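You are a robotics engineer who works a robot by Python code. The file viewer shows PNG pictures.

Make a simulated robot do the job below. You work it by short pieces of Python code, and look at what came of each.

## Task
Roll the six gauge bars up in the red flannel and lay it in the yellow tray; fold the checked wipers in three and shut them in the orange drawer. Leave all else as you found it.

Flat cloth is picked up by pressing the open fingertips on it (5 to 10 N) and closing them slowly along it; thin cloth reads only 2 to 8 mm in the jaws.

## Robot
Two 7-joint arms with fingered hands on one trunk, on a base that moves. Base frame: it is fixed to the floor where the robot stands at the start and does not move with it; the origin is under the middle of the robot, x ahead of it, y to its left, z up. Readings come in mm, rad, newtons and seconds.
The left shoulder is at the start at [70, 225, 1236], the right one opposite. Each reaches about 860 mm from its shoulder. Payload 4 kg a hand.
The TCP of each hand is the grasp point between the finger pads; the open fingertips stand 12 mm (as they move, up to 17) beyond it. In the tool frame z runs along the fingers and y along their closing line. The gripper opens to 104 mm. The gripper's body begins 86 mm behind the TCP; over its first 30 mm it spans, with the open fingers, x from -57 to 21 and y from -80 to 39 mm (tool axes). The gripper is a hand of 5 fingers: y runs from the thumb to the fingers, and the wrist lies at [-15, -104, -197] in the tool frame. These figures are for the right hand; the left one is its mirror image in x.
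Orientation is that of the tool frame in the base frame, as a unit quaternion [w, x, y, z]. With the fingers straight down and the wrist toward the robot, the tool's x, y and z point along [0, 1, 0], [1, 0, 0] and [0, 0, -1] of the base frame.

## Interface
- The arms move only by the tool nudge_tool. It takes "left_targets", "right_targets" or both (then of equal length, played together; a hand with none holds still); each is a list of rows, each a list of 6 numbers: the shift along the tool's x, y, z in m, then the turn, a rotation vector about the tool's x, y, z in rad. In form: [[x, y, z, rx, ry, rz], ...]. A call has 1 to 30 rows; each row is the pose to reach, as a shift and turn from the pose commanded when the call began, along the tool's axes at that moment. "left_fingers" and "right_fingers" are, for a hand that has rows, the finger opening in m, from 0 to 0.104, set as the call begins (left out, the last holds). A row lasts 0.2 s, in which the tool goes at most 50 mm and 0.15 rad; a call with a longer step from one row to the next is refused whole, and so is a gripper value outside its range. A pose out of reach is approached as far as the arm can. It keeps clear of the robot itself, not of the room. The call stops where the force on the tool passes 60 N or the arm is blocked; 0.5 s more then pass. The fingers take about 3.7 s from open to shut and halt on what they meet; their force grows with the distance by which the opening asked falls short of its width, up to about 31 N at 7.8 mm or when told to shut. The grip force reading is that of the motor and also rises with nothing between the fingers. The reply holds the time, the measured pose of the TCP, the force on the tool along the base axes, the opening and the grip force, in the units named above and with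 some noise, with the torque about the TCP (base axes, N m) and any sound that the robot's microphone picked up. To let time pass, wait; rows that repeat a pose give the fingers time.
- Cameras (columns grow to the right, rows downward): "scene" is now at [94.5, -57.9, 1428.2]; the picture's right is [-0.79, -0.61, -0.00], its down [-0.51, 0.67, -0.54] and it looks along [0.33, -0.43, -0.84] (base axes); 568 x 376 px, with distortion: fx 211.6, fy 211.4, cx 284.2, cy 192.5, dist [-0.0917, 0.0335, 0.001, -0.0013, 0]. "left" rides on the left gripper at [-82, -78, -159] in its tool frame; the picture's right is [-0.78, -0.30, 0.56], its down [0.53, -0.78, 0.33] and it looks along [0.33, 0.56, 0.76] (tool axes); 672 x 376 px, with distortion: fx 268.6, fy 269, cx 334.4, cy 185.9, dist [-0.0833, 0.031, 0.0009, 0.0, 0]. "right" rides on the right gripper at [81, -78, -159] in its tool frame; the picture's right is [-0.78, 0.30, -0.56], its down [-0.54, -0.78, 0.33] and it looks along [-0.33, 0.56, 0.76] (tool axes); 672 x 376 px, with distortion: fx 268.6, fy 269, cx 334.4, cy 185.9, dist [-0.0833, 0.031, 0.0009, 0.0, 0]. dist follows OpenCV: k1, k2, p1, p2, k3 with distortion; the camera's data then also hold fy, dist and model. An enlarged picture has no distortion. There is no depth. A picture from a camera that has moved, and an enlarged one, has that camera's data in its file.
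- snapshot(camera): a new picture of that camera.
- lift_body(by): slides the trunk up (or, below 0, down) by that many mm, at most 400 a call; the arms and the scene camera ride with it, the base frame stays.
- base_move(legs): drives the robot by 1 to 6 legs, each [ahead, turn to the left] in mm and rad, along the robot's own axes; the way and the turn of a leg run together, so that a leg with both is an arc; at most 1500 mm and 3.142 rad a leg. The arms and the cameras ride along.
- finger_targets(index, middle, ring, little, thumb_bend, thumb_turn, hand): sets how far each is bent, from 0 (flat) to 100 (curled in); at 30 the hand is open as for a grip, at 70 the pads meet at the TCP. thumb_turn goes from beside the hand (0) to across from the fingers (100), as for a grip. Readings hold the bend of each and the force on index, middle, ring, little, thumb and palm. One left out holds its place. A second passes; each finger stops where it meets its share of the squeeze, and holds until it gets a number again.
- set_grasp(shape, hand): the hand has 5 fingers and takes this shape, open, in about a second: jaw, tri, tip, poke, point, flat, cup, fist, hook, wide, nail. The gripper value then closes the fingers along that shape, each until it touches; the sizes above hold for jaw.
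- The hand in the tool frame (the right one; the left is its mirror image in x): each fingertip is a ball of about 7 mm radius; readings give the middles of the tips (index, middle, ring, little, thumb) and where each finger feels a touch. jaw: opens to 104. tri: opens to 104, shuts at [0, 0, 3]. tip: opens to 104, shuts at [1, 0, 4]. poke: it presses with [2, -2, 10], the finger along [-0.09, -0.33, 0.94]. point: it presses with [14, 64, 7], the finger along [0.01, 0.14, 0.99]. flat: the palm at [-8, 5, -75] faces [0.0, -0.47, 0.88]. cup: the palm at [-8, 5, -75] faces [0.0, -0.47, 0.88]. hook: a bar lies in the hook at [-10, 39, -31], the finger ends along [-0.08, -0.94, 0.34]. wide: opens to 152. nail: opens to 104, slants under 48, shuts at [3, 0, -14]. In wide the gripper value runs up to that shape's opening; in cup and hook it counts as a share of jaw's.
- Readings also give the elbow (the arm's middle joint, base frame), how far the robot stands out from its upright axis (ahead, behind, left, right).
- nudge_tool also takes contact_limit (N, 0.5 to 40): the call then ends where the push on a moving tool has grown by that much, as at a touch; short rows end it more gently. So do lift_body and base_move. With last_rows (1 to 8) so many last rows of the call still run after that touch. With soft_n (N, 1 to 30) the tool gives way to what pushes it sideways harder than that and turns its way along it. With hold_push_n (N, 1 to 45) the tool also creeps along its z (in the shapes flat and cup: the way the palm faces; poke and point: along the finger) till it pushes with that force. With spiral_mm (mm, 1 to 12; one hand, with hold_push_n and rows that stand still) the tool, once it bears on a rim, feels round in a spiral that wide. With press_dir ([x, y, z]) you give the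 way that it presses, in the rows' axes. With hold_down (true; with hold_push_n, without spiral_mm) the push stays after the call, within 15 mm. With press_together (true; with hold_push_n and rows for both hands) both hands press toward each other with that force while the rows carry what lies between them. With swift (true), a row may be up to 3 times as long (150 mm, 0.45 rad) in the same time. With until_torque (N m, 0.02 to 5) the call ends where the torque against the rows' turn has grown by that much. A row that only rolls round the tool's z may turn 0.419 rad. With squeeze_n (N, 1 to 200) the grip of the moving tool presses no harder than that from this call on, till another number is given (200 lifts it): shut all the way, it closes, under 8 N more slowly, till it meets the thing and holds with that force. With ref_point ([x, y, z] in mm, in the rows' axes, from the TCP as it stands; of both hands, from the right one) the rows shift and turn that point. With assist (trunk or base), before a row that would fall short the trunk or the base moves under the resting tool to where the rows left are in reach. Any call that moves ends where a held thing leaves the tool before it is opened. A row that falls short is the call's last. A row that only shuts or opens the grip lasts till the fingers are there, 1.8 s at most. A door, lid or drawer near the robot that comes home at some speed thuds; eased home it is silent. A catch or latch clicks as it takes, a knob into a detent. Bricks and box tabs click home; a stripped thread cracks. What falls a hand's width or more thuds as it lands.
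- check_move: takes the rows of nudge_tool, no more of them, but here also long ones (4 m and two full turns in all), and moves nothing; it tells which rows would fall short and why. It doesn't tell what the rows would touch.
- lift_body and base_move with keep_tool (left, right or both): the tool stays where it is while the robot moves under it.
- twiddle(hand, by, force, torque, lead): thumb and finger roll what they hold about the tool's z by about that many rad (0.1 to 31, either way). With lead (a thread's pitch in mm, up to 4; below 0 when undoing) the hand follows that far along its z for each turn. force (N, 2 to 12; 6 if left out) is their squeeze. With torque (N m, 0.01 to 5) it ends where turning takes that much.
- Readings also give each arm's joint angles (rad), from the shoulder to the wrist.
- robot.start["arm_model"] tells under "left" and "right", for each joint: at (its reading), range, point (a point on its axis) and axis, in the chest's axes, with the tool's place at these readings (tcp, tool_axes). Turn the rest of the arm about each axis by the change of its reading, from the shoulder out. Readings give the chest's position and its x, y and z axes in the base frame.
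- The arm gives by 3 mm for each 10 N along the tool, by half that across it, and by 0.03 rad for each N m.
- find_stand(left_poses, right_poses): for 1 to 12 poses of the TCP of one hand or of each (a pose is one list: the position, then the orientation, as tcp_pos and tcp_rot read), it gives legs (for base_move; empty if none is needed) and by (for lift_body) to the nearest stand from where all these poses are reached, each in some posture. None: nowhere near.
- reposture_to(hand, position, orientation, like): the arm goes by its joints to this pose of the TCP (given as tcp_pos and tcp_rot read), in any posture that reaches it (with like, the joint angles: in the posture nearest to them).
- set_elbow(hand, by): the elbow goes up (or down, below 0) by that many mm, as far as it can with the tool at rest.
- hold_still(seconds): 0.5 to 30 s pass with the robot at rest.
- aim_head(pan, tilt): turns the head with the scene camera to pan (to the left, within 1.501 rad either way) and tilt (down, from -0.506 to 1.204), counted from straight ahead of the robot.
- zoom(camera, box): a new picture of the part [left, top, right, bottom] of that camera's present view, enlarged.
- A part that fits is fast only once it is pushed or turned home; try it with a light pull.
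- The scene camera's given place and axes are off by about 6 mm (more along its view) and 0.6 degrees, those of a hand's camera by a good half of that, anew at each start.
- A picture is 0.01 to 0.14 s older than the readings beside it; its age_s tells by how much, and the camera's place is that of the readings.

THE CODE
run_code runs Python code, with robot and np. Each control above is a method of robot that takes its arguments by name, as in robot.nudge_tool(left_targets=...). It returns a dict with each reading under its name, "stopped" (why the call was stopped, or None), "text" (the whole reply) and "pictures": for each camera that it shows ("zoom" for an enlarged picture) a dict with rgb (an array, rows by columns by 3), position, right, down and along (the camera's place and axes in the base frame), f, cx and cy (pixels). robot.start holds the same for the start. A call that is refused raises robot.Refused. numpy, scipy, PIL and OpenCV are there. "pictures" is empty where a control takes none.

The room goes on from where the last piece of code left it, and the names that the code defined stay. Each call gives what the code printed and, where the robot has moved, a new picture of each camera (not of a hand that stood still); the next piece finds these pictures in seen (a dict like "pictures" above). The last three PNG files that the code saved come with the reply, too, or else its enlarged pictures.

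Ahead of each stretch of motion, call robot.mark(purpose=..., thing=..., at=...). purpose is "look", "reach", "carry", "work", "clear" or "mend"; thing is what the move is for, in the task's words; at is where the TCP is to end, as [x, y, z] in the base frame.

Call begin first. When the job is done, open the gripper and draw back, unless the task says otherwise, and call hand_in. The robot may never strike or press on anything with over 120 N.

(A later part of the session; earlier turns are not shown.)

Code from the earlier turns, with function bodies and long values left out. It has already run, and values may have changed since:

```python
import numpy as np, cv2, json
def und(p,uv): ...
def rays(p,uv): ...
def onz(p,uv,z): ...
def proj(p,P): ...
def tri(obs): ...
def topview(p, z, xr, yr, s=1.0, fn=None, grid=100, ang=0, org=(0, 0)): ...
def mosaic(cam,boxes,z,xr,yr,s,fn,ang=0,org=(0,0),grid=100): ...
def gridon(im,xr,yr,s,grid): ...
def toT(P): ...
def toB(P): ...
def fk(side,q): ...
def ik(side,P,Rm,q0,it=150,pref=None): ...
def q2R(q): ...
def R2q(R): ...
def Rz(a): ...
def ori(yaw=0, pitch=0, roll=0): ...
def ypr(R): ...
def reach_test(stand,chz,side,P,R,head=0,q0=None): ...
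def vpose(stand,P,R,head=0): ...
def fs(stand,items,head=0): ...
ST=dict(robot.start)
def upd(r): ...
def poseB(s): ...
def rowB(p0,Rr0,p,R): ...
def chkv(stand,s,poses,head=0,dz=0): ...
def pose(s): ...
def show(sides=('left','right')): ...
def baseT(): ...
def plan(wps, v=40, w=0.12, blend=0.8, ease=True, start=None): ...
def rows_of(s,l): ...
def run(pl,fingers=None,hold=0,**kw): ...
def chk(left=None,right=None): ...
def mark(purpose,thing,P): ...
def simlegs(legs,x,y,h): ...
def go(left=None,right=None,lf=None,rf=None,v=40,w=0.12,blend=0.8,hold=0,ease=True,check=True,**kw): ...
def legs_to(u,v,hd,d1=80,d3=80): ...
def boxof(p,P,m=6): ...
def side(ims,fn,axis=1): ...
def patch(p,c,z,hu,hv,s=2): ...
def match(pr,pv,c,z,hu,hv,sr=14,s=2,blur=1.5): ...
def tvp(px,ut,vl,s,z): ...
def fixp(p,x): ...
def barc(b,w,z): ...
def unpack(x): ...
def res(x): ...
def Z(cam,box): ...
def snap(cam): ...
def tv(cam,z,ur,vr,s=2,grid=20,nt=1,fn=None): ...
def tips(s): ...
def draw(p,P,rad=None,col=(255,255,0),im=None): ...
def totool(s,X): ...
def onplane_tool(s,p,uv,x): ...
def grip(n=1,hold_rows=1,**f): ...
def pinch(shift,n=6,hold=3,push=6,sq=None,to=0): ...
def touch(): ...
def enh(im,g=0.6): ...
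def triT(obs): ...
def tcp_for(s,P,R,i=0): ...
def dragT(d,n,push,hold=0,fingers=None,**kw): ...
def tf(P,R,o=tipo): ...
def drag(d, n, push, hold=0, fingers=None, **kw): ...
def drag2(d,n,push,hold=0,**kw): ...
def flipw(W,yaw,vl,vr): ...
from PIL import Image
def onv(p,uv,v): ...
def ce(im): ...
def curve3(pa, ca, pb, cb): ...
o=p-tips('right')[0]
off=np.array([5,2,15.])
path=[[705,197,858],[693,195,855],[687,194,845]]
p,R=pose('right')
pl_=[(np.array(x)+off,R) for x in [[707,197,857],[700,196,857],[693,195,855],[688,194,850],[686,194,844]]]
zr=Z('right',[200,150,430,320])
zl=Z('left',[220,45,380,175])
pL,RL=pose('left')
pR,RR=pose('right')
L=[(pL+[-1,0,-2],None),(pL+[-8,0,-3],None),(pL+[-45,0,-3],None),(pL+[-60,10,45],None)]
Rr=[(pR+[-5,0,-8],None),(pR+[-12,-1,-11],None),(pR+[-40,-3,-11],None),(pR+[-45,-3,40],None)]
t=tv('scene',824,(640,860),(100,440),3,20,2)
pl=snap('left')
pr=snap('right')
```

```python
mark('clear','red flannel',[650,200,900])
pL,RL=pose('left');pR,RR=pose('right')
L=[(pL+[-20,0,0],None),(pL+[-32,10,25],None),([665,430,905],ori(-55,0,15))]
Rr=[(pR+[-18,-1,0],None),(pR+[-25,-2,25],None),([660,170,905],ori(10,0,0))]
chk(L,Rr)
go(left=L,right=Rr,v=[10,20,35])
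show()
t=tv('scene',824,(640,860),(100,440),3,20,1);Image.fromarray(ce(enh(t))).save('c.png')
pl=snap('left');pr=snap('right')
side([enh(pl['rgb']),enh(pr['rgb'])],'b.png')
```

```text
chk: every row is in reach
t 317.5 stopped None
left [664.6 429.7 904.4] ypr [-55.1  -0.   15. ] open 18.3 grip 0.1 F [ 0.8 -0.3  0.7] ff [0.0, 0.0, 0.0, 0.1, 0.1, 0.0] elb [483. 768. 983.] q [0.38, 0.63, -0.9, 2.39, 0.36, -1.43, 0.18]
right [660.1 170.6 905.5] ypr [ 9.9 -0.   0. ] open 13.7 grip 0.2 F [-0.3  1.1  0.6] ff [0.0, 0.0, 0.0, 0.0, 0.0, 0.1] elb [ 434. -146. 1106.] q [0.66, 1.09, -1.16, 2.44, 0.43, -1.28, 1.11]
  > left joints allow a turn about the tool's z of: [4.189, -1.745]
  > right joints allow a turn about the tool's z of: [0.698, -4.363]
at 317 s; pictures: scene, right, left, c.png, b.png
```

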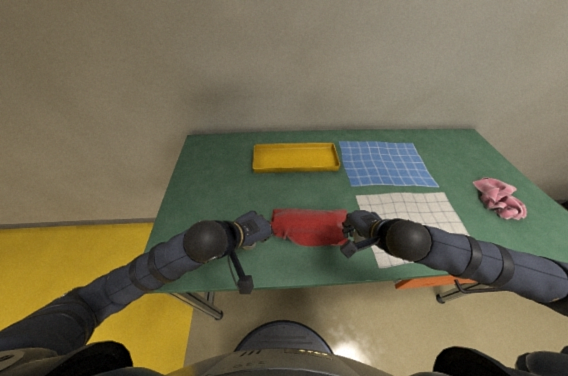

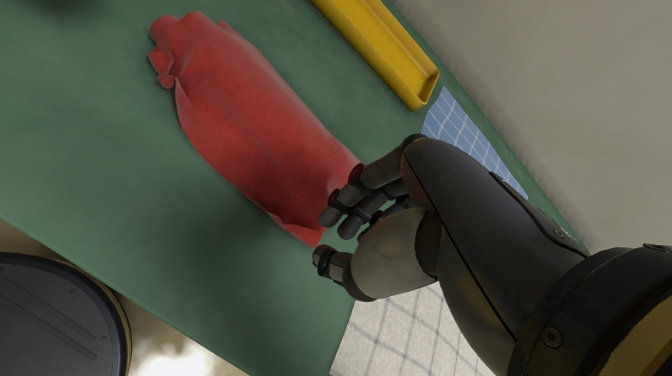

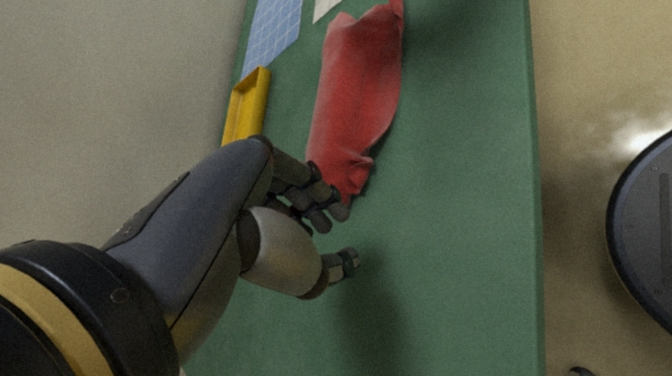

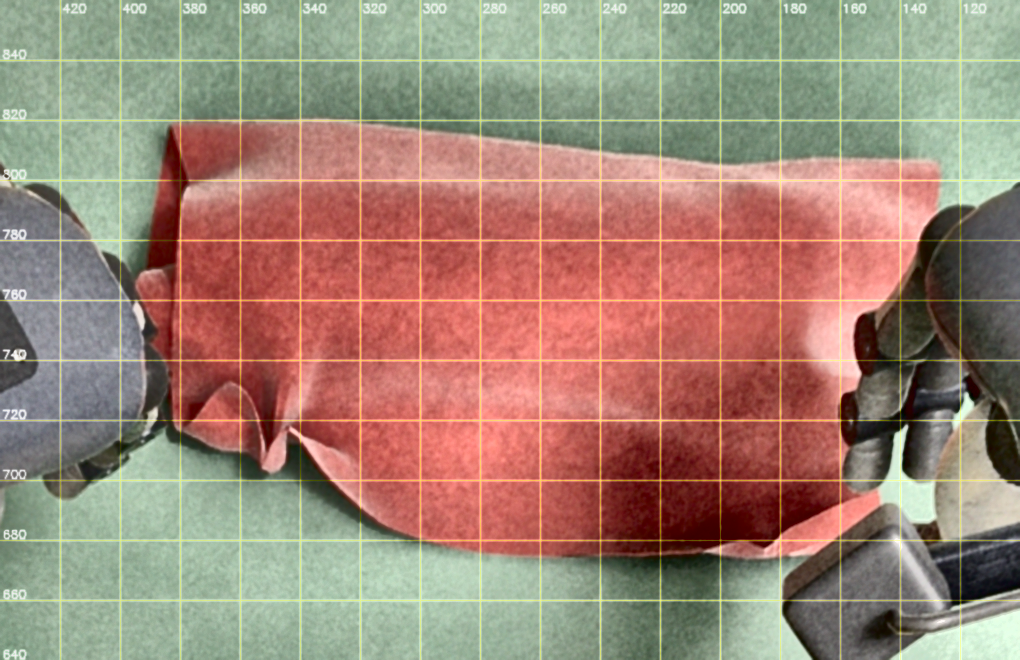

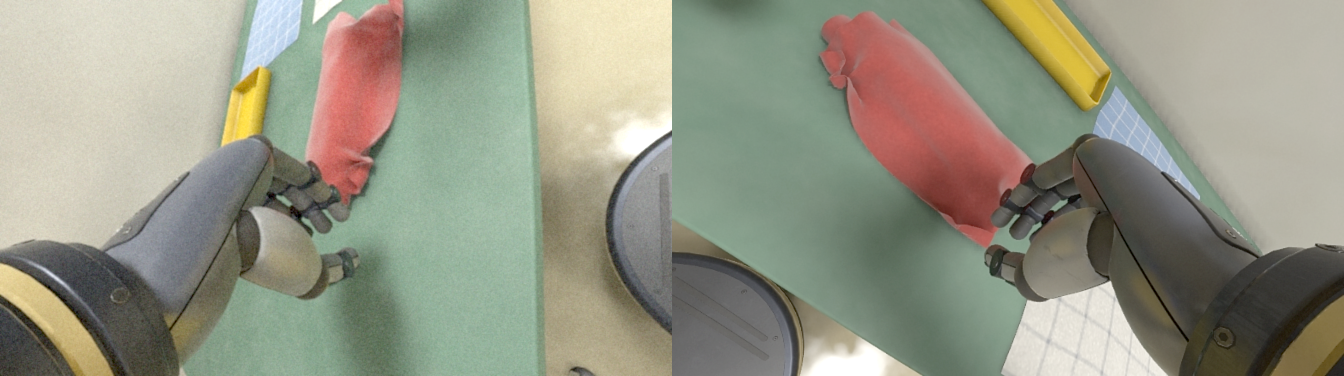

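```python
mark('reach','roll of red flannel',[763,268,900])
upd(robot.base_move(legs=[[80,0.0]]));print(baseT(),ST['stopped'])
Rg=ori(-5.7,0,0)
L=[([730,500,925],ori(-40,0,8)),([700,560,940],ori(-30,0,0))]
Rr=[([750,200,915],ori(3,0,0)),([765,270,910],Rg)]
chk(L,Rr)
chk(None,[([765,270,836],Rg),([1095,278,900],ori(0,0,0)),([1095,278,845],None)])
go(left=L,right=Rr,rf=100,v=20,hold=1)
show();print(tips('right').round(1))
t=tv('right',841,(660,860),(100,440),3,20,1);Image.fromarray(ce(enh(t))).save('c.png')
```

```text
(array([ 359.11,  366.67, 1235.1 ]), np.float64(-2.9803600588833112)) None
chk: left hand would fall short: row 1, 2 (row 1: joint 4 at its end (1 is at the shoulder); short by 9.0 mm and 0.035 rad; the last pose is in reach with the trunk moved by 100.0 mm; with assist the robot looks for a place from which the rows are in reach)
chk: every row is in reach
Traceback (most recent call last):
  File "code134", line 8, in <module>
    go(left=L,right=Rr,rf=100,v=20,hold=1)
    ~~^^^^^^^^^^^^^^^^^^^^^^^^^^^^^^^^^^^^
  File "code13", line 11, in go
    if 'fall short' in t: raise RuntimeError('NOT MOVED: '+t)
                          ^^^^^^^^^^^^^^^^^^^^^^^^^^^^^^^^^^^
RuntimeError: NOT MOVED: left hand would fall short: row 5, 6, 7, 8, 9 (row 5: joint 4 at its end (1 is at the shoulder); short by 16.0 mm and 0.052 rad; the last pose is in reach with the trunk moved by 100.0 mm; with assist the robot looks for a place from which the rows are in reach)
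left fingertips at the last pose, as now bent (base frame): [[872.0, 215.0, 936.0], [885.0, 225.0, 936.0], [899.0, 233.0, 940.0], [912.0, 242.0, 952.0], [857.0, 245.0, 937.0]]
right fingertips at the last pose, as now bent (base frame): [[825.0, -61.0, 906.0], [816.0, -77.0, 906.0], [808.0, -92.0, 910.0], [803.0, -106.0, 922.0], [798.0, -54.0, 907.0]]
at 319 s; pictures: scene, right, left
```

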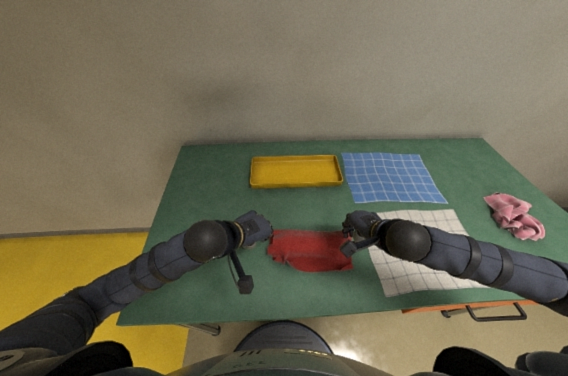

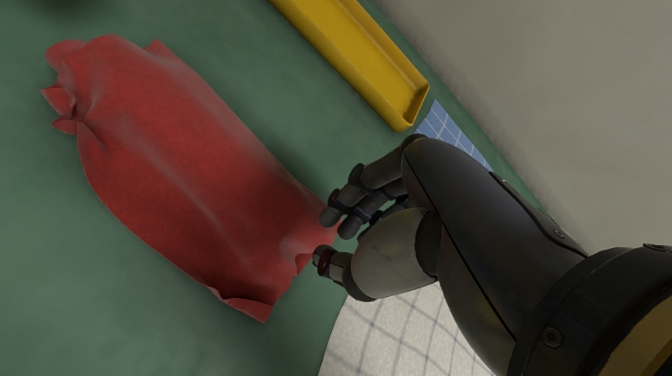

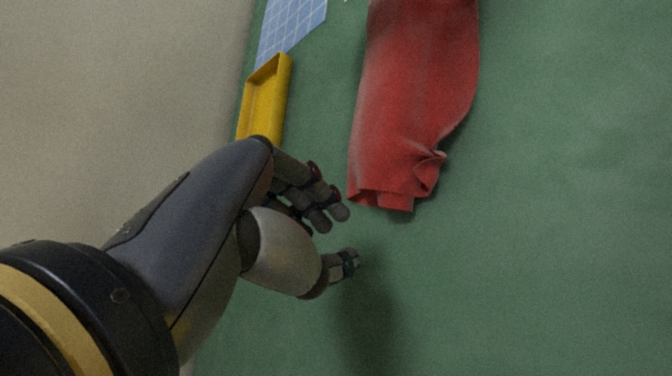

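```python
ims=[]
for c in('scene','right','left'):
    t=tv(c,857,(670,830),(100,420),3,20,1);ims.append(ce(enh(t)))
side(ims,'c.png',0)
zl=Z('left',[330,120,470,225]);zr=Z('right',[190,180,370,330])
side([ce(enh(zl['rgb'])),ce(enh(zr['rgb']))],'a.png')
```

```text
at 319 s; pictures: c.png, a.png
```

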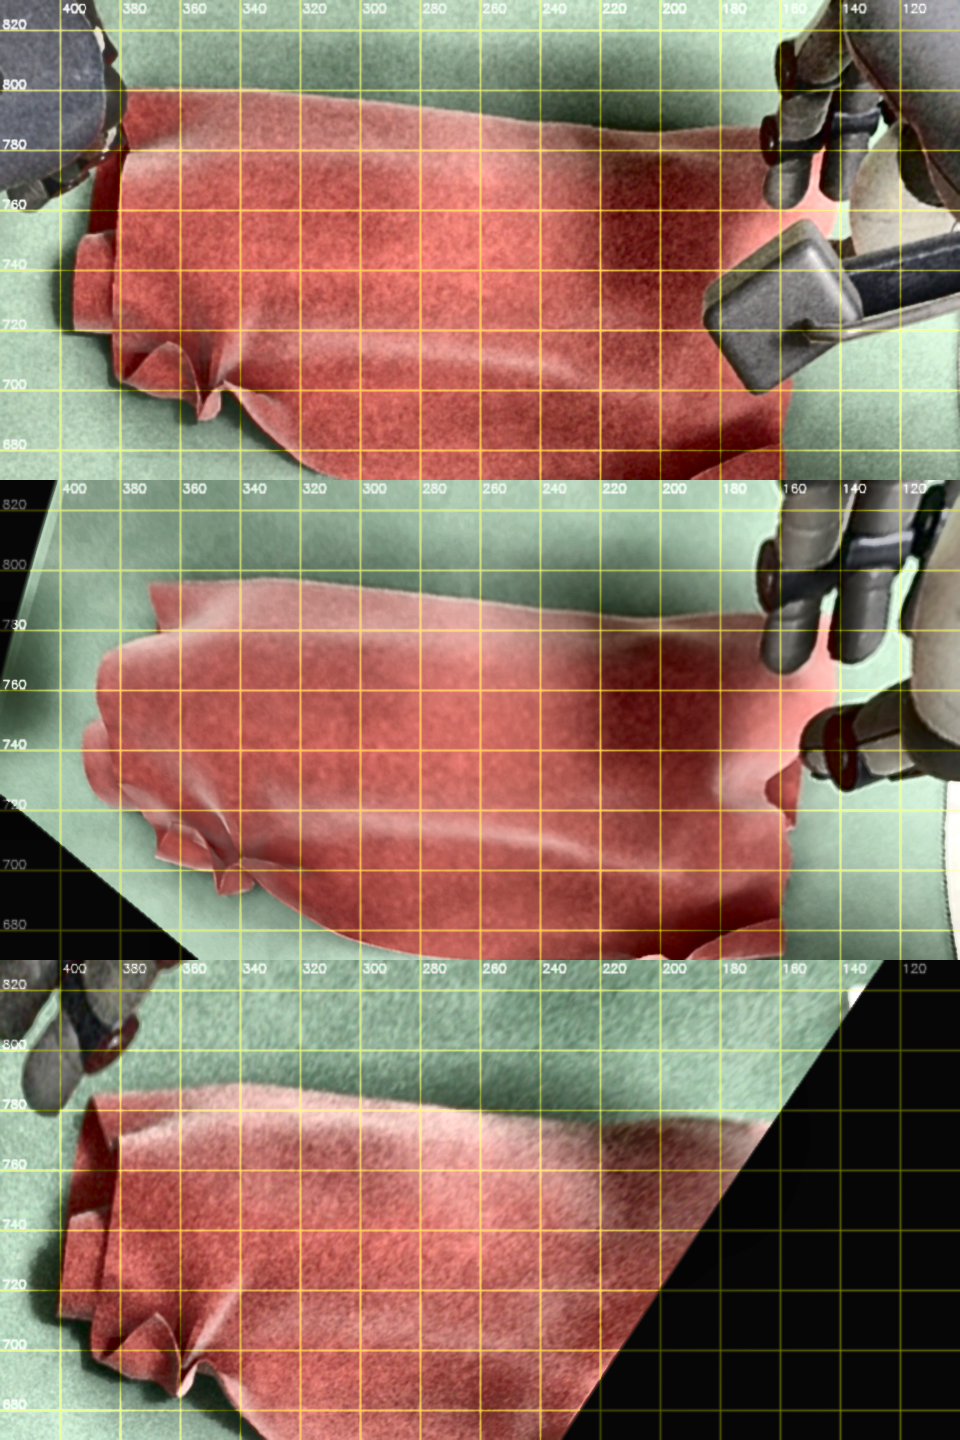

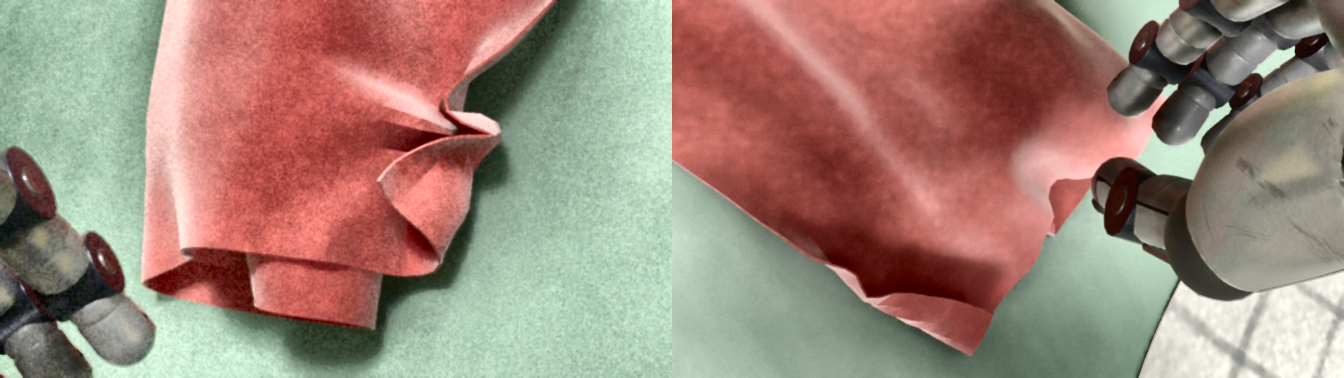

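```python
L=[([760,480,912],ori(-50,0,10)),([790,545,920],ori(-45,0,5))]
Rr=[([750,205,912],ori(3,0,0)),([763,273,900],Rg)]
go(left=L,right=Rr,rf=100,v=12,hold=0)
show(['right'])
if ST['right_opening']>90:
    go(right=[([763,273,845],Rg),([763,273,834],Rg)],v=[18,6])
show();print(tips('right').round(1))
zr=Z('right',[150,100,450,370]);Image.fromarray(cv2.resize(ce(enh(zr['rgb'])),None,fx=1.5,fy=1.5)).save('a.png')
```

```text
t 322.0 stopped None
right [763.8 273.  899.6] ypr [-5.9 -0.3 -0.1] open 95.5 grip 0.0 F [ 0.2 -0.1 -0.1] ff [0.0, 0.1, 0.1, 0.0, 0.0, 0.0] elb [ 606.  -27. 1018.] q [0.71, 0.55, -1.24, 2.27, 0.23, -1.8, 1.37]
  > left joints allow a turn about the tool's z of: [3.665, -1.222]
  > right joints allow a turn about the tool's z of: [0.349, -4.538]
t 323.7 stopped None
left [791.  544.6 919.6] ypr [-45.   -0.1   4.7] open 18.3 grip 0.1 F [ 0.1 -0.2 -0.3] ff [0.0, 0.0, 0.0, 0.1, 0.0, 0.0] elb [ 526.  857. 1062.] q [0.3, 1.0, -0.55, 2.3, 0.85, -1.16, 0.16]
right [763.3 273.1 834.1] ypr [-5.8  0.3 -0. ] open 95.5 grip 0.1 F [-0.2 -0.5 -0.1] ff [0.0, 0.1, 0.0, 0.1, 0.1, 0.1] elb [ 579.  -31. 1000.] q [0.61, 0.56, -1.32, 2.15, 0.09, -1.62, 1.4]
  > right joints allow a turn about the tool's z of: [0.524, -4.538]
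[[820.6 273.4 831.5]
 [818.3 256.6 830. ]
 [817.2 240.1 834.1]
 [813.1 224.7 852.3]
 [705.2 278.9 832. ]]
at 324 s; pictures: scene, right, left, a.png
```

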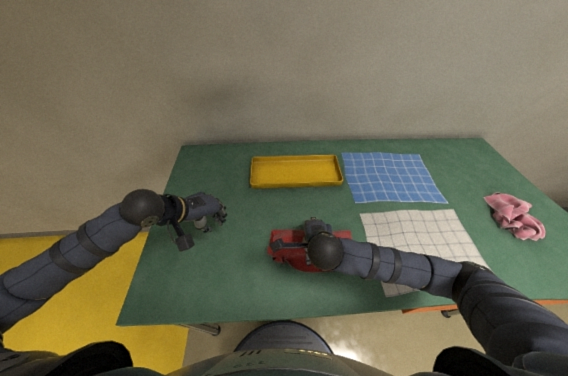

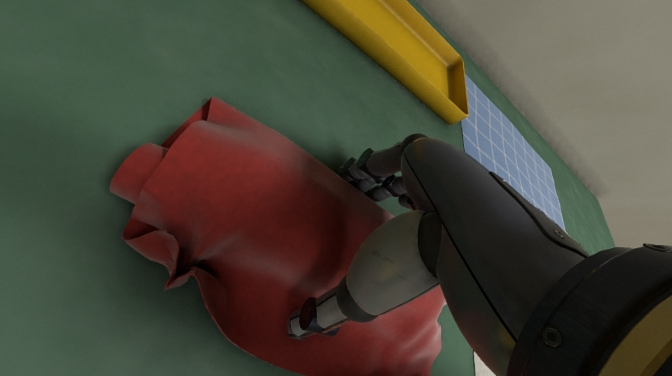

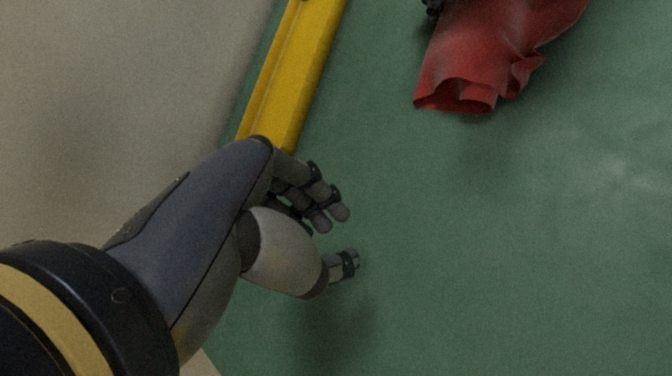

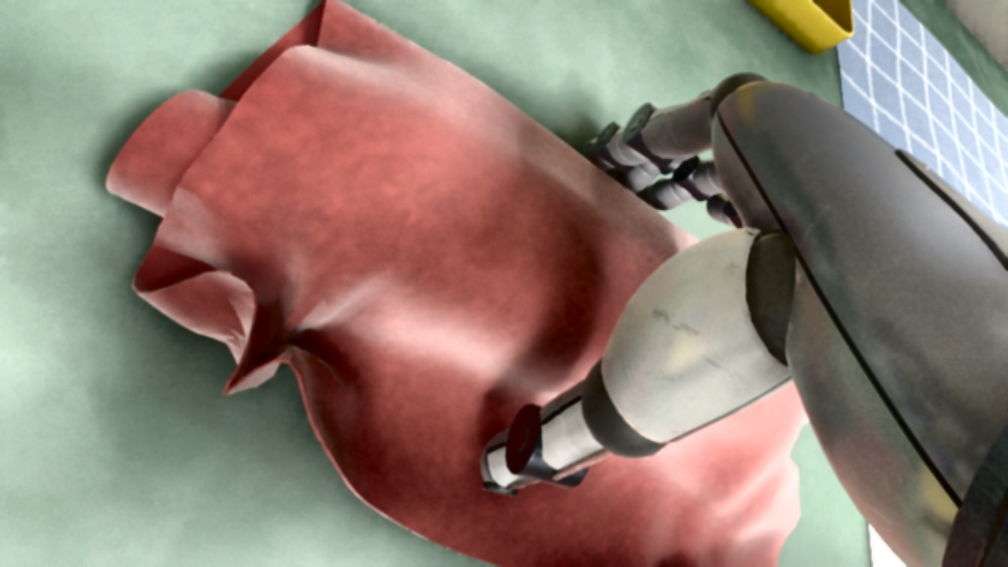

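```python
r=upd(robot.nudge_tool(right_targets=[[0,0,0.001,0,0,0]]*8,right_fingers=0.035,squeeze_n=30))
show(['right']);print(tips('right').round(1));print(ST.get('right_touch'))
zr=Z('right',[150,100,450,370]);Image.fromarray(cv2.resize(ce(enh(zr['rgb'])),None,fx=1.5,fy=1.5)).save('a.png')
```

```text
t 326.7 stopped None
right [763.4 273.1 832.3] ypr [-5.6  0.5 -0. ] open 60.5 grip 30.0 F [-0.3  0.3 -0.1] ff [1.6, 0.1, 0.2, 0.0, 3.1, 0.1] elb [ 582.  -32. 1003.] q [0.62, 0.57, -1.34, 2.15, 0.09, -1.61, 1.41]
  > right joints allow a turn about the tool's z of: [0.524, -4.538]
[[805.4 274.6 828.9]
 [803.5 258.9 829.5]
 [799.9 241.6 832.4]
 [793.  228.1 845. ]
 [720.4 280.5 828.8]]
[[5.6, 34.4, 3.5], None, None, None, [2.9, -36.3, 2.7]]
at 327 s; pictures: scene, right, a.png
```

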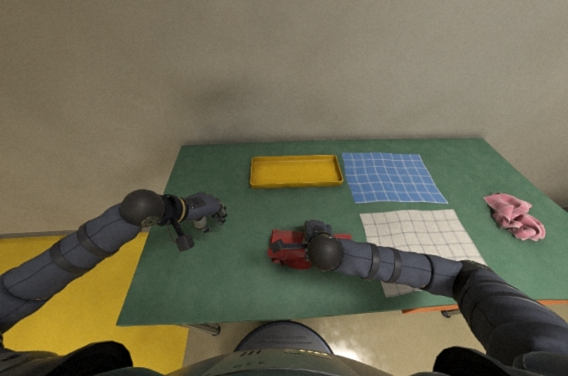

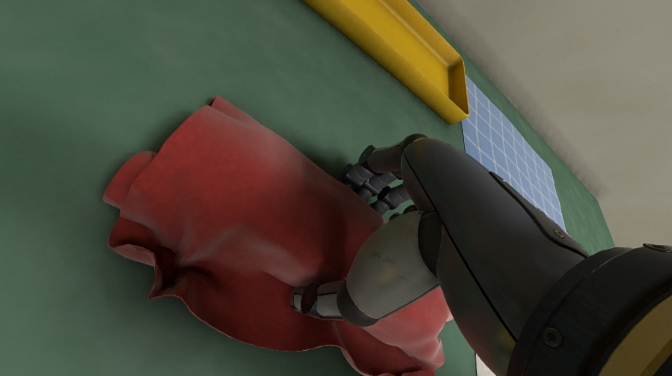

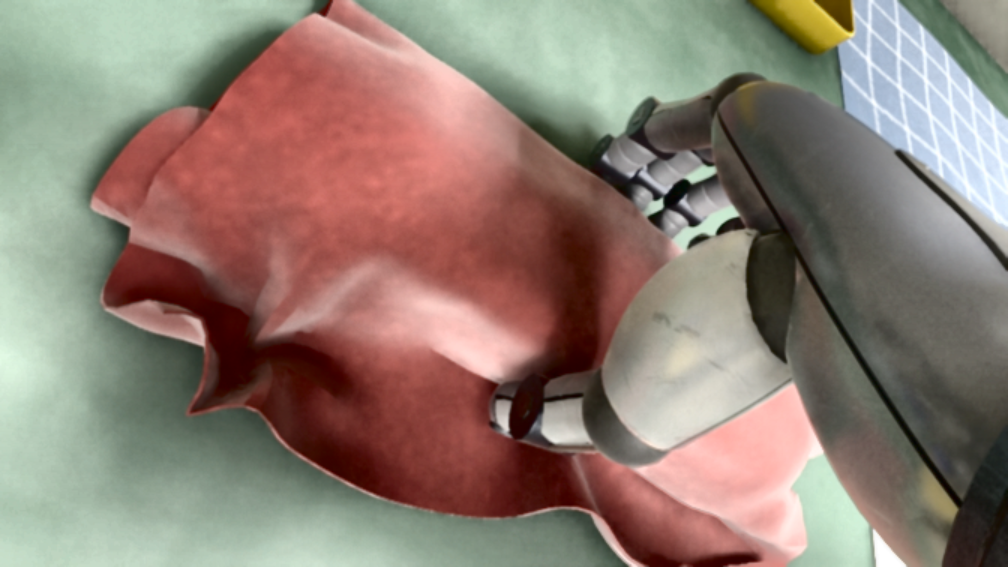

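```python
mark('carry','roll of red flannel',[1064,278,836])
p,R=pose('right')
go(right=[(p+[0,0,22],None)],v=6,hold=2)
show(['right']);print(tips('right').round(1))
zr=Z('right',[100,70,450,376]);Image.fromarray(cv2.resize(ce(enh(zr['rgb'])),None,fx=1.5,fy=1.5)).save('a.png')
zl=Z('left',[390,0,600,130]);Image.fromarray(cv2.resize(ce(enh(zl['rgb'])),None,fx=1.5,fy=1.5)).save('b.png')
```

```text
t 328.7 stopped None
right [763.7 272.8 853.5] ypr [-5.8  0.3 -0. ] open 60.1 grip 30.0 F [-0.6 -0.1 -5.6] ff [1.2, 0.4, 2.2, 0.1, 2.7, 0.0] elb [ 587.  -31. 1007.] q [0.64, 0.56, -1.3, 2.19, 0.13, -1.67, 1.39]
  > right joints allow a turn about the tool's z of: [0.524, -4.538]
[[805.6 274.1 849.9]
 [803.2 256.3 850.2]
 [800.1 241.1 853.4]
 [793.2 227.7 866.1]
 [720.6 280.3 850.2]]
at 329 s; pictures: scene, right, a.png, b.png
```

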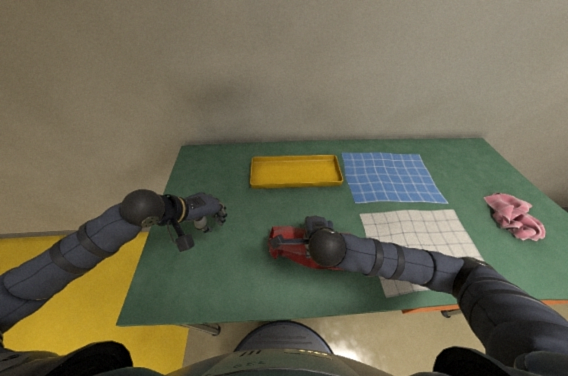

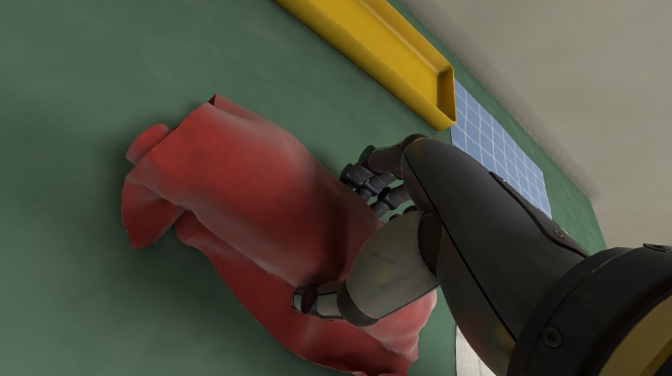

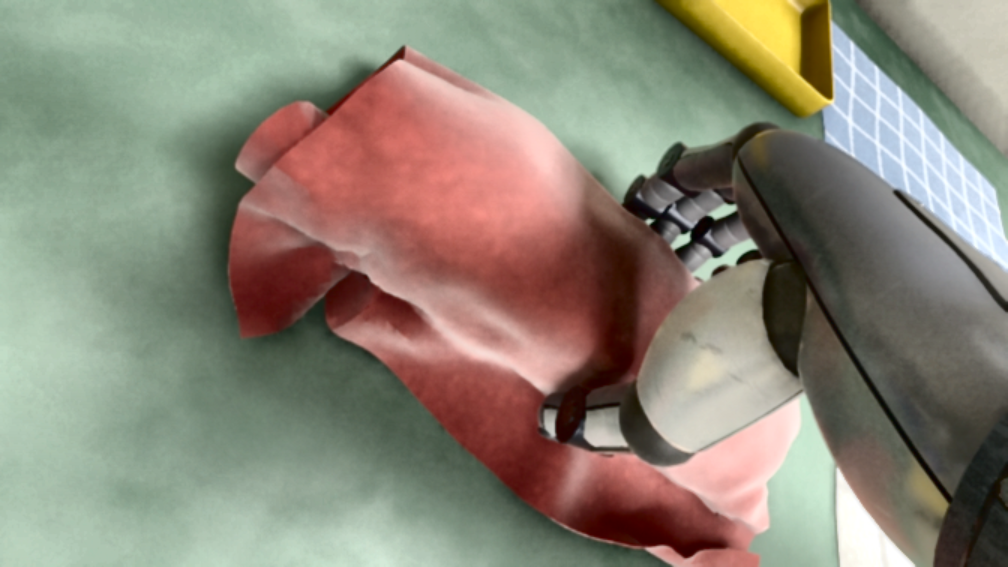

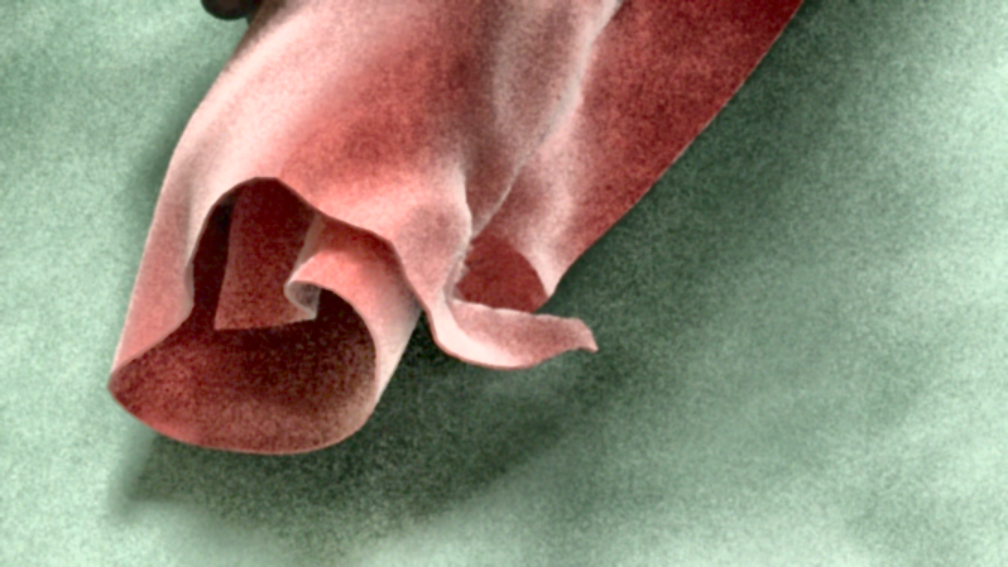

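```python
print(toT(ST['right_wrist_torque']),ST['right_touch'])
zs=Z('scene',[255,205,365,285]);Image.fromarray(cv2.resize(ce(enh(zs['rgb'])),None,fx=1.5,fy=1.5)).save('a.png')
zr=Z('right',[330,270,470,376]);Image.fromarray(cv2.resize(ce(enh(zr['rgb'])),None,fx=1.5,fy=1.5)).save('b.png')
t=tv('scene',852,(960,1170),(80,480),2.5,20,1);Image.fromarray(t).save('c.png')
```

```text
[ 0.01 -0.06 -0.19] [[6.1, 35.5, 2.9], [-11.1, 34.1, 4.4], [-27.1, 34.4, 2.2], None, [2.7, -37.2, 4.9]]
at 333 s; pictures: a.png, b.png, c.png
```

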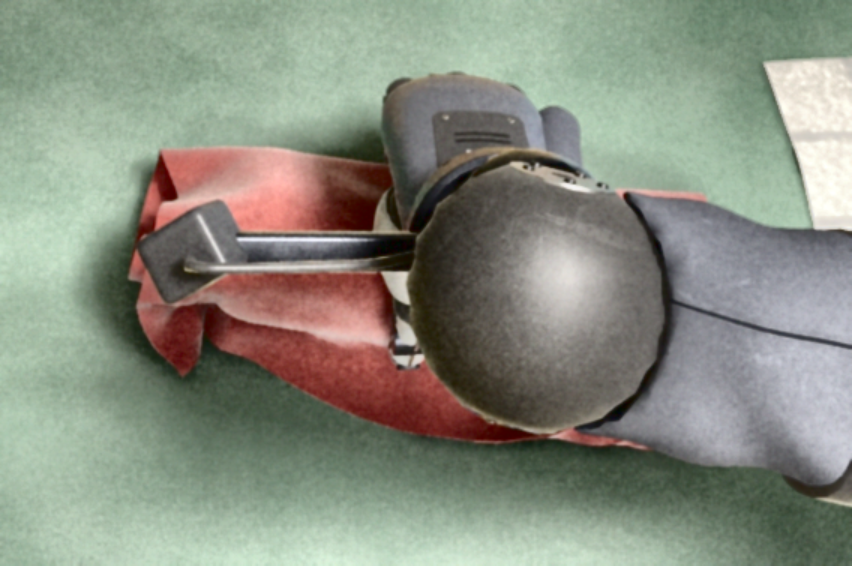

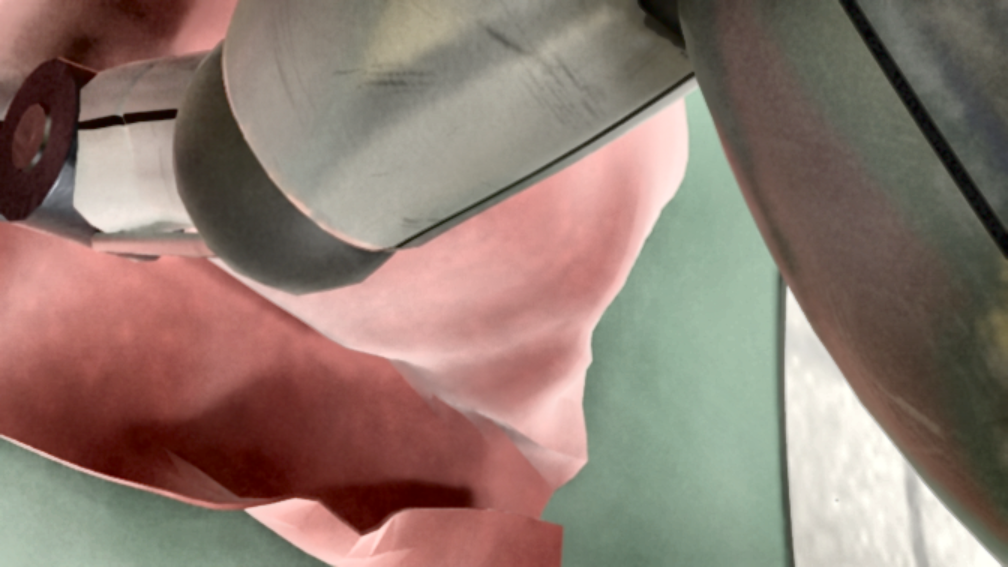

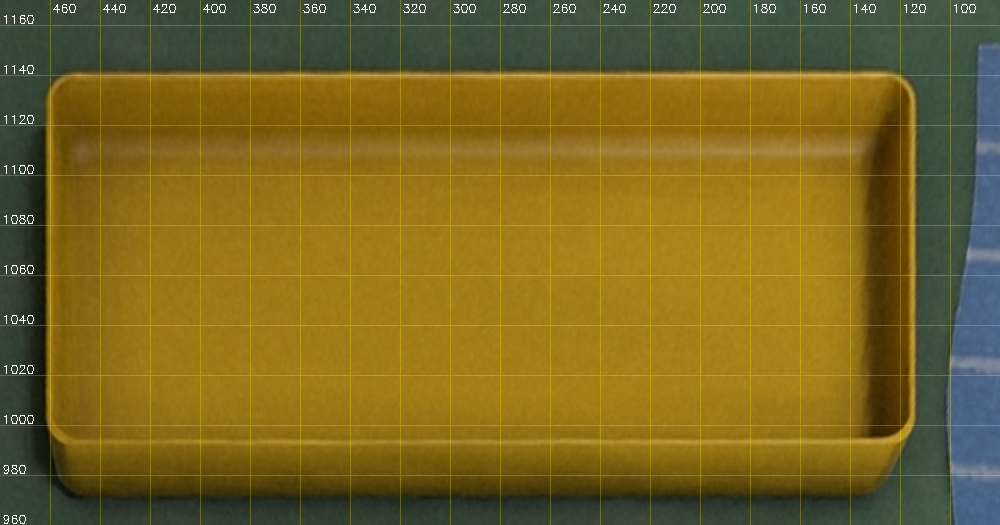

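```python
p,R=pose('right')
W=[([775,273,895],R),([850,280,918],ori(-4,4,0)),([1030,295,918],ori(0,14,0)),([1102,297,900],ori(0,20,0))]
chk(None,W+[([1062,297,837],ori(0,0,0))])
go(right=W,v=[18,25,30,20],blend=1.2)
show(['right']);print(toT(ST['right_wrist_torque']))
zr=Z('right',[100,70,450,376]);Image.fromarray(cv2.resize(ce(enh(zr['rgb'])),None,fx=1.5,fy=1.5)).save('a.png')
zs=Z('scene',[245,125,355,200]);Image.fromarray(cv2.resize(ce(enh(zs['rgb'])),None,fx=1.5,fy=1.5)).save('b.png')
zl=Z('left',[200,0,370,140]);Image.fromarray(cv2.resize(ce(enh(zl['rgb'])),None,fx=1.5,fy=1.5)).save('c.png')
```

```text
chk: every row is in reach
t 340.1 stopped stopped in row 16 (right hand): the held thing left the tool; the commanded pose is now the measured one
right [1074.1  298.2  909.8] ypr [ 0.3 17.4  0.3] open 30.4 grip 0.1 F [-0.1  1.2  1.1] ff [0.0, 0.1, 0.1, 0.0, 0.1, 0.0] elb [ 694.   62. 1069.] q [1.01, 0.24, -1.18, 1.25, 0.2, -1.01, 1.06]
  > right joints allow a turn about the tool's z of: [1.396, -0.873]
  > stopped in row 16 (right hand): the held thing left the tool; the commanded pose is now the measured one
[-0.01  0.07 -0.42]
at 341 s; pictures: scene, right, a.png, b.png, c.png
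```

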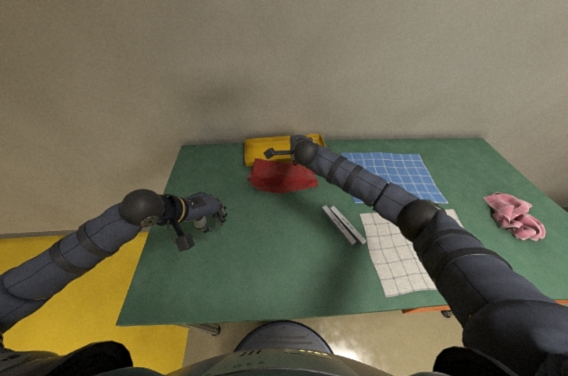

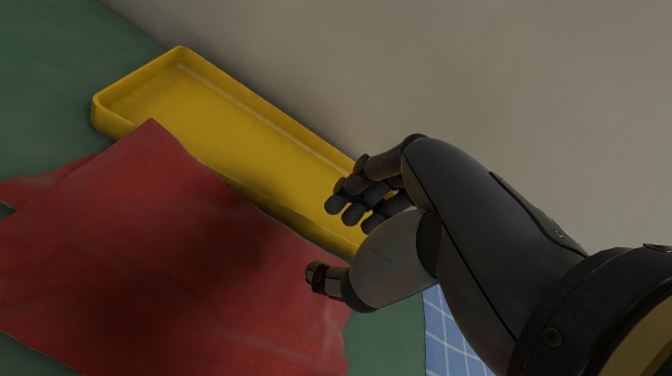

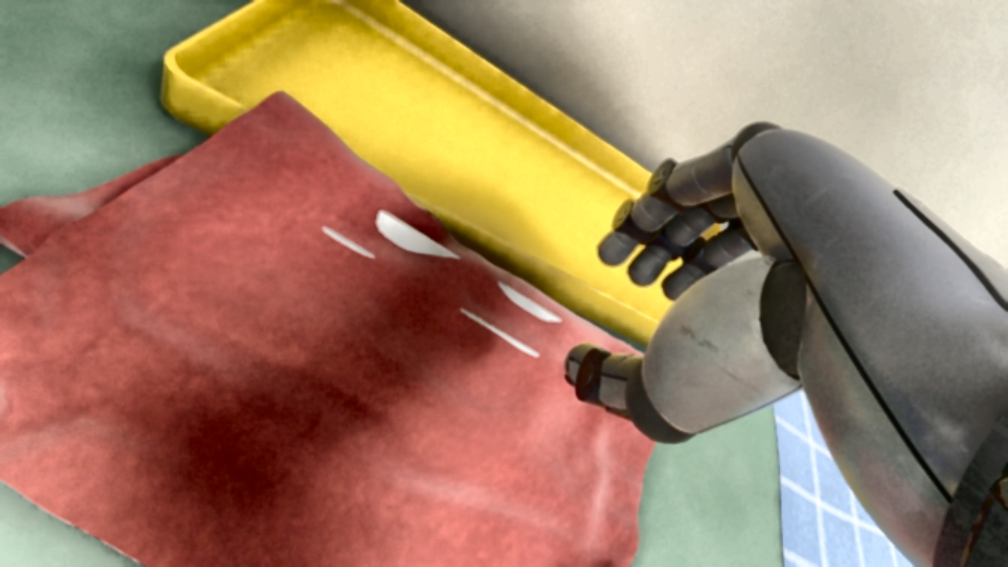

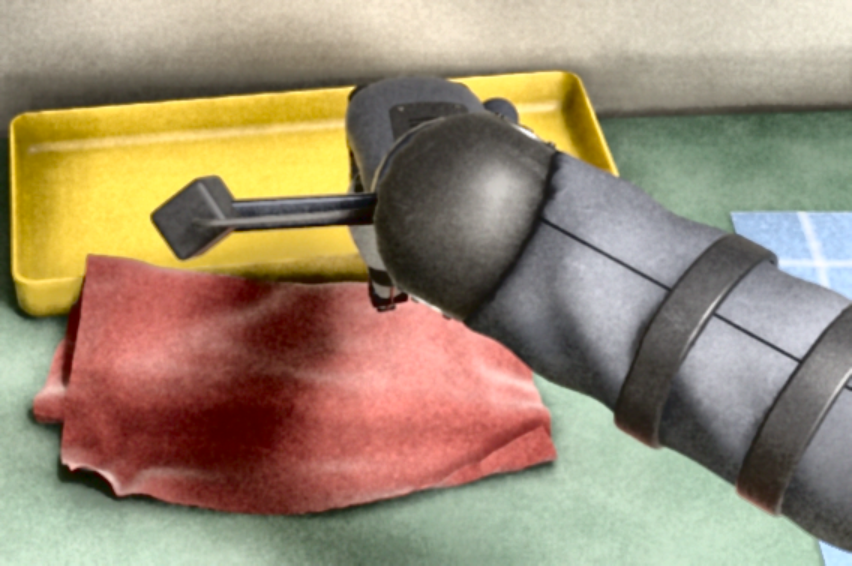

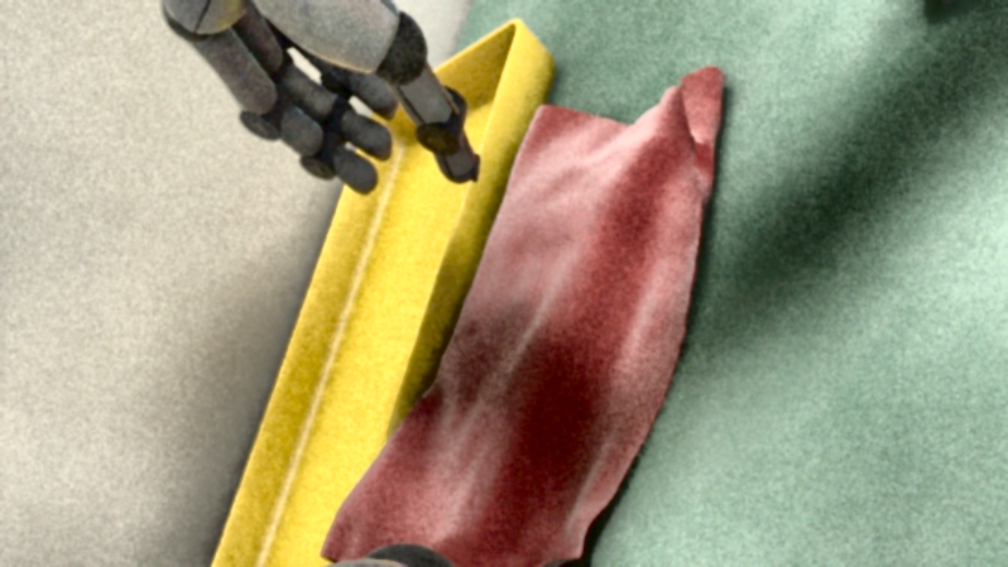

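```python
t=tv('scene',830,(700,1280),(20,520),1.7,20,2);Image.fromarray(enh(t)).save('a.png')
t=tv('right',830,(900,1280),(60,520),2,20,1);Image.fromarray(enh(t)).save('b.png')
t=tv('left',830,(700,1280),(20,520),1.7,20,1);Image.fromarray(enh(t)).save('c.png')
print(ST['text'])
```

```text
time: 340.1
left_tcp_pos: [943.5, 180.6, 919.4]
left_tcp_rot: [-0.009, 0.982, 0.185, 0.04]
left_force: [0.1, -0.4, -0.2]
left_wrist_torque: [0.16, -0.09, -0.01]
left_opening: 18.3
left_grasp_force: 0.0
left_shape: wide
left_bend: [63.0, 63.0, 63.0, 63.0, 63.0, 100.0]
left_finger forces: [0.1, 0.0, 0.0, 0.0, 0.1, 0.0]
left_fingertips: [[-6.4, 16.6, 4.0], [11.2, 15.8, 4.0], [27.2, 17.2, -0.1], [42.9, 17.5, -12.3], [0.0, -16.2, 3.2]]
left_joint angles: [0.297, 1.004, -0.546, 2.295, 0.853, -1.162, 0.162]
left_elbow: [826.0, 573.0, 1062.0]
right_tcp_pos: [1103.4, -158.7, 909.8]
right_tcp_rot: [0.125, 0.826, 0.543, 0.085]
right_force: [0.4, 1.1, 1.1]
right_wrist_torque: [0.02, 0.07, -0.42]
right_opening: 30.4
right_grasp_force: 0.1
right_shape: wide
right_bend: [57.0, 57.0, 57.0, 57.0, 58.0, 100.0]
right_finger forces: [0.0, 0.1, 0.1, 0.0, 0.1, 0.0]
right_fingertips: [[5.8, 23.7, 4.2], [-11.4, 24.2, 4.1], [-27.2, 25.6, 0.1], [-43.3, 27.4, -12.1], [0.4, -23.8, 3.2]]
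right_joint angles: [1.014, 0.243, -1.183, 1.246, 0.201, -1.007, 1.059]
right_elbow: [661.0, -222.0, 1069.0]
right joints allow a turn about the tool's z of: [1.396, -0.873]
trunk travel left (down, up): [-730.0, 210.0]
robot x, y, heading: [478.2, 191.3, -0.463]
stands out: [770.0, 270.0, 580.0, 360.0]
chest position: [477.9, 190.7, 1234.5]
chest axes: [[0.8936, -0.4489, -0.0006], [0.4489, 0.8936, -0.0001], [0.0005, -0.0002, 1.0]]
head pan, tilt: [0.002, 0.902]
stopped in row 16 (right hand): the held thing left the tool; the commanded pose is now the measured one
at 341 s; pictures: a.png, b.png, c.png
```

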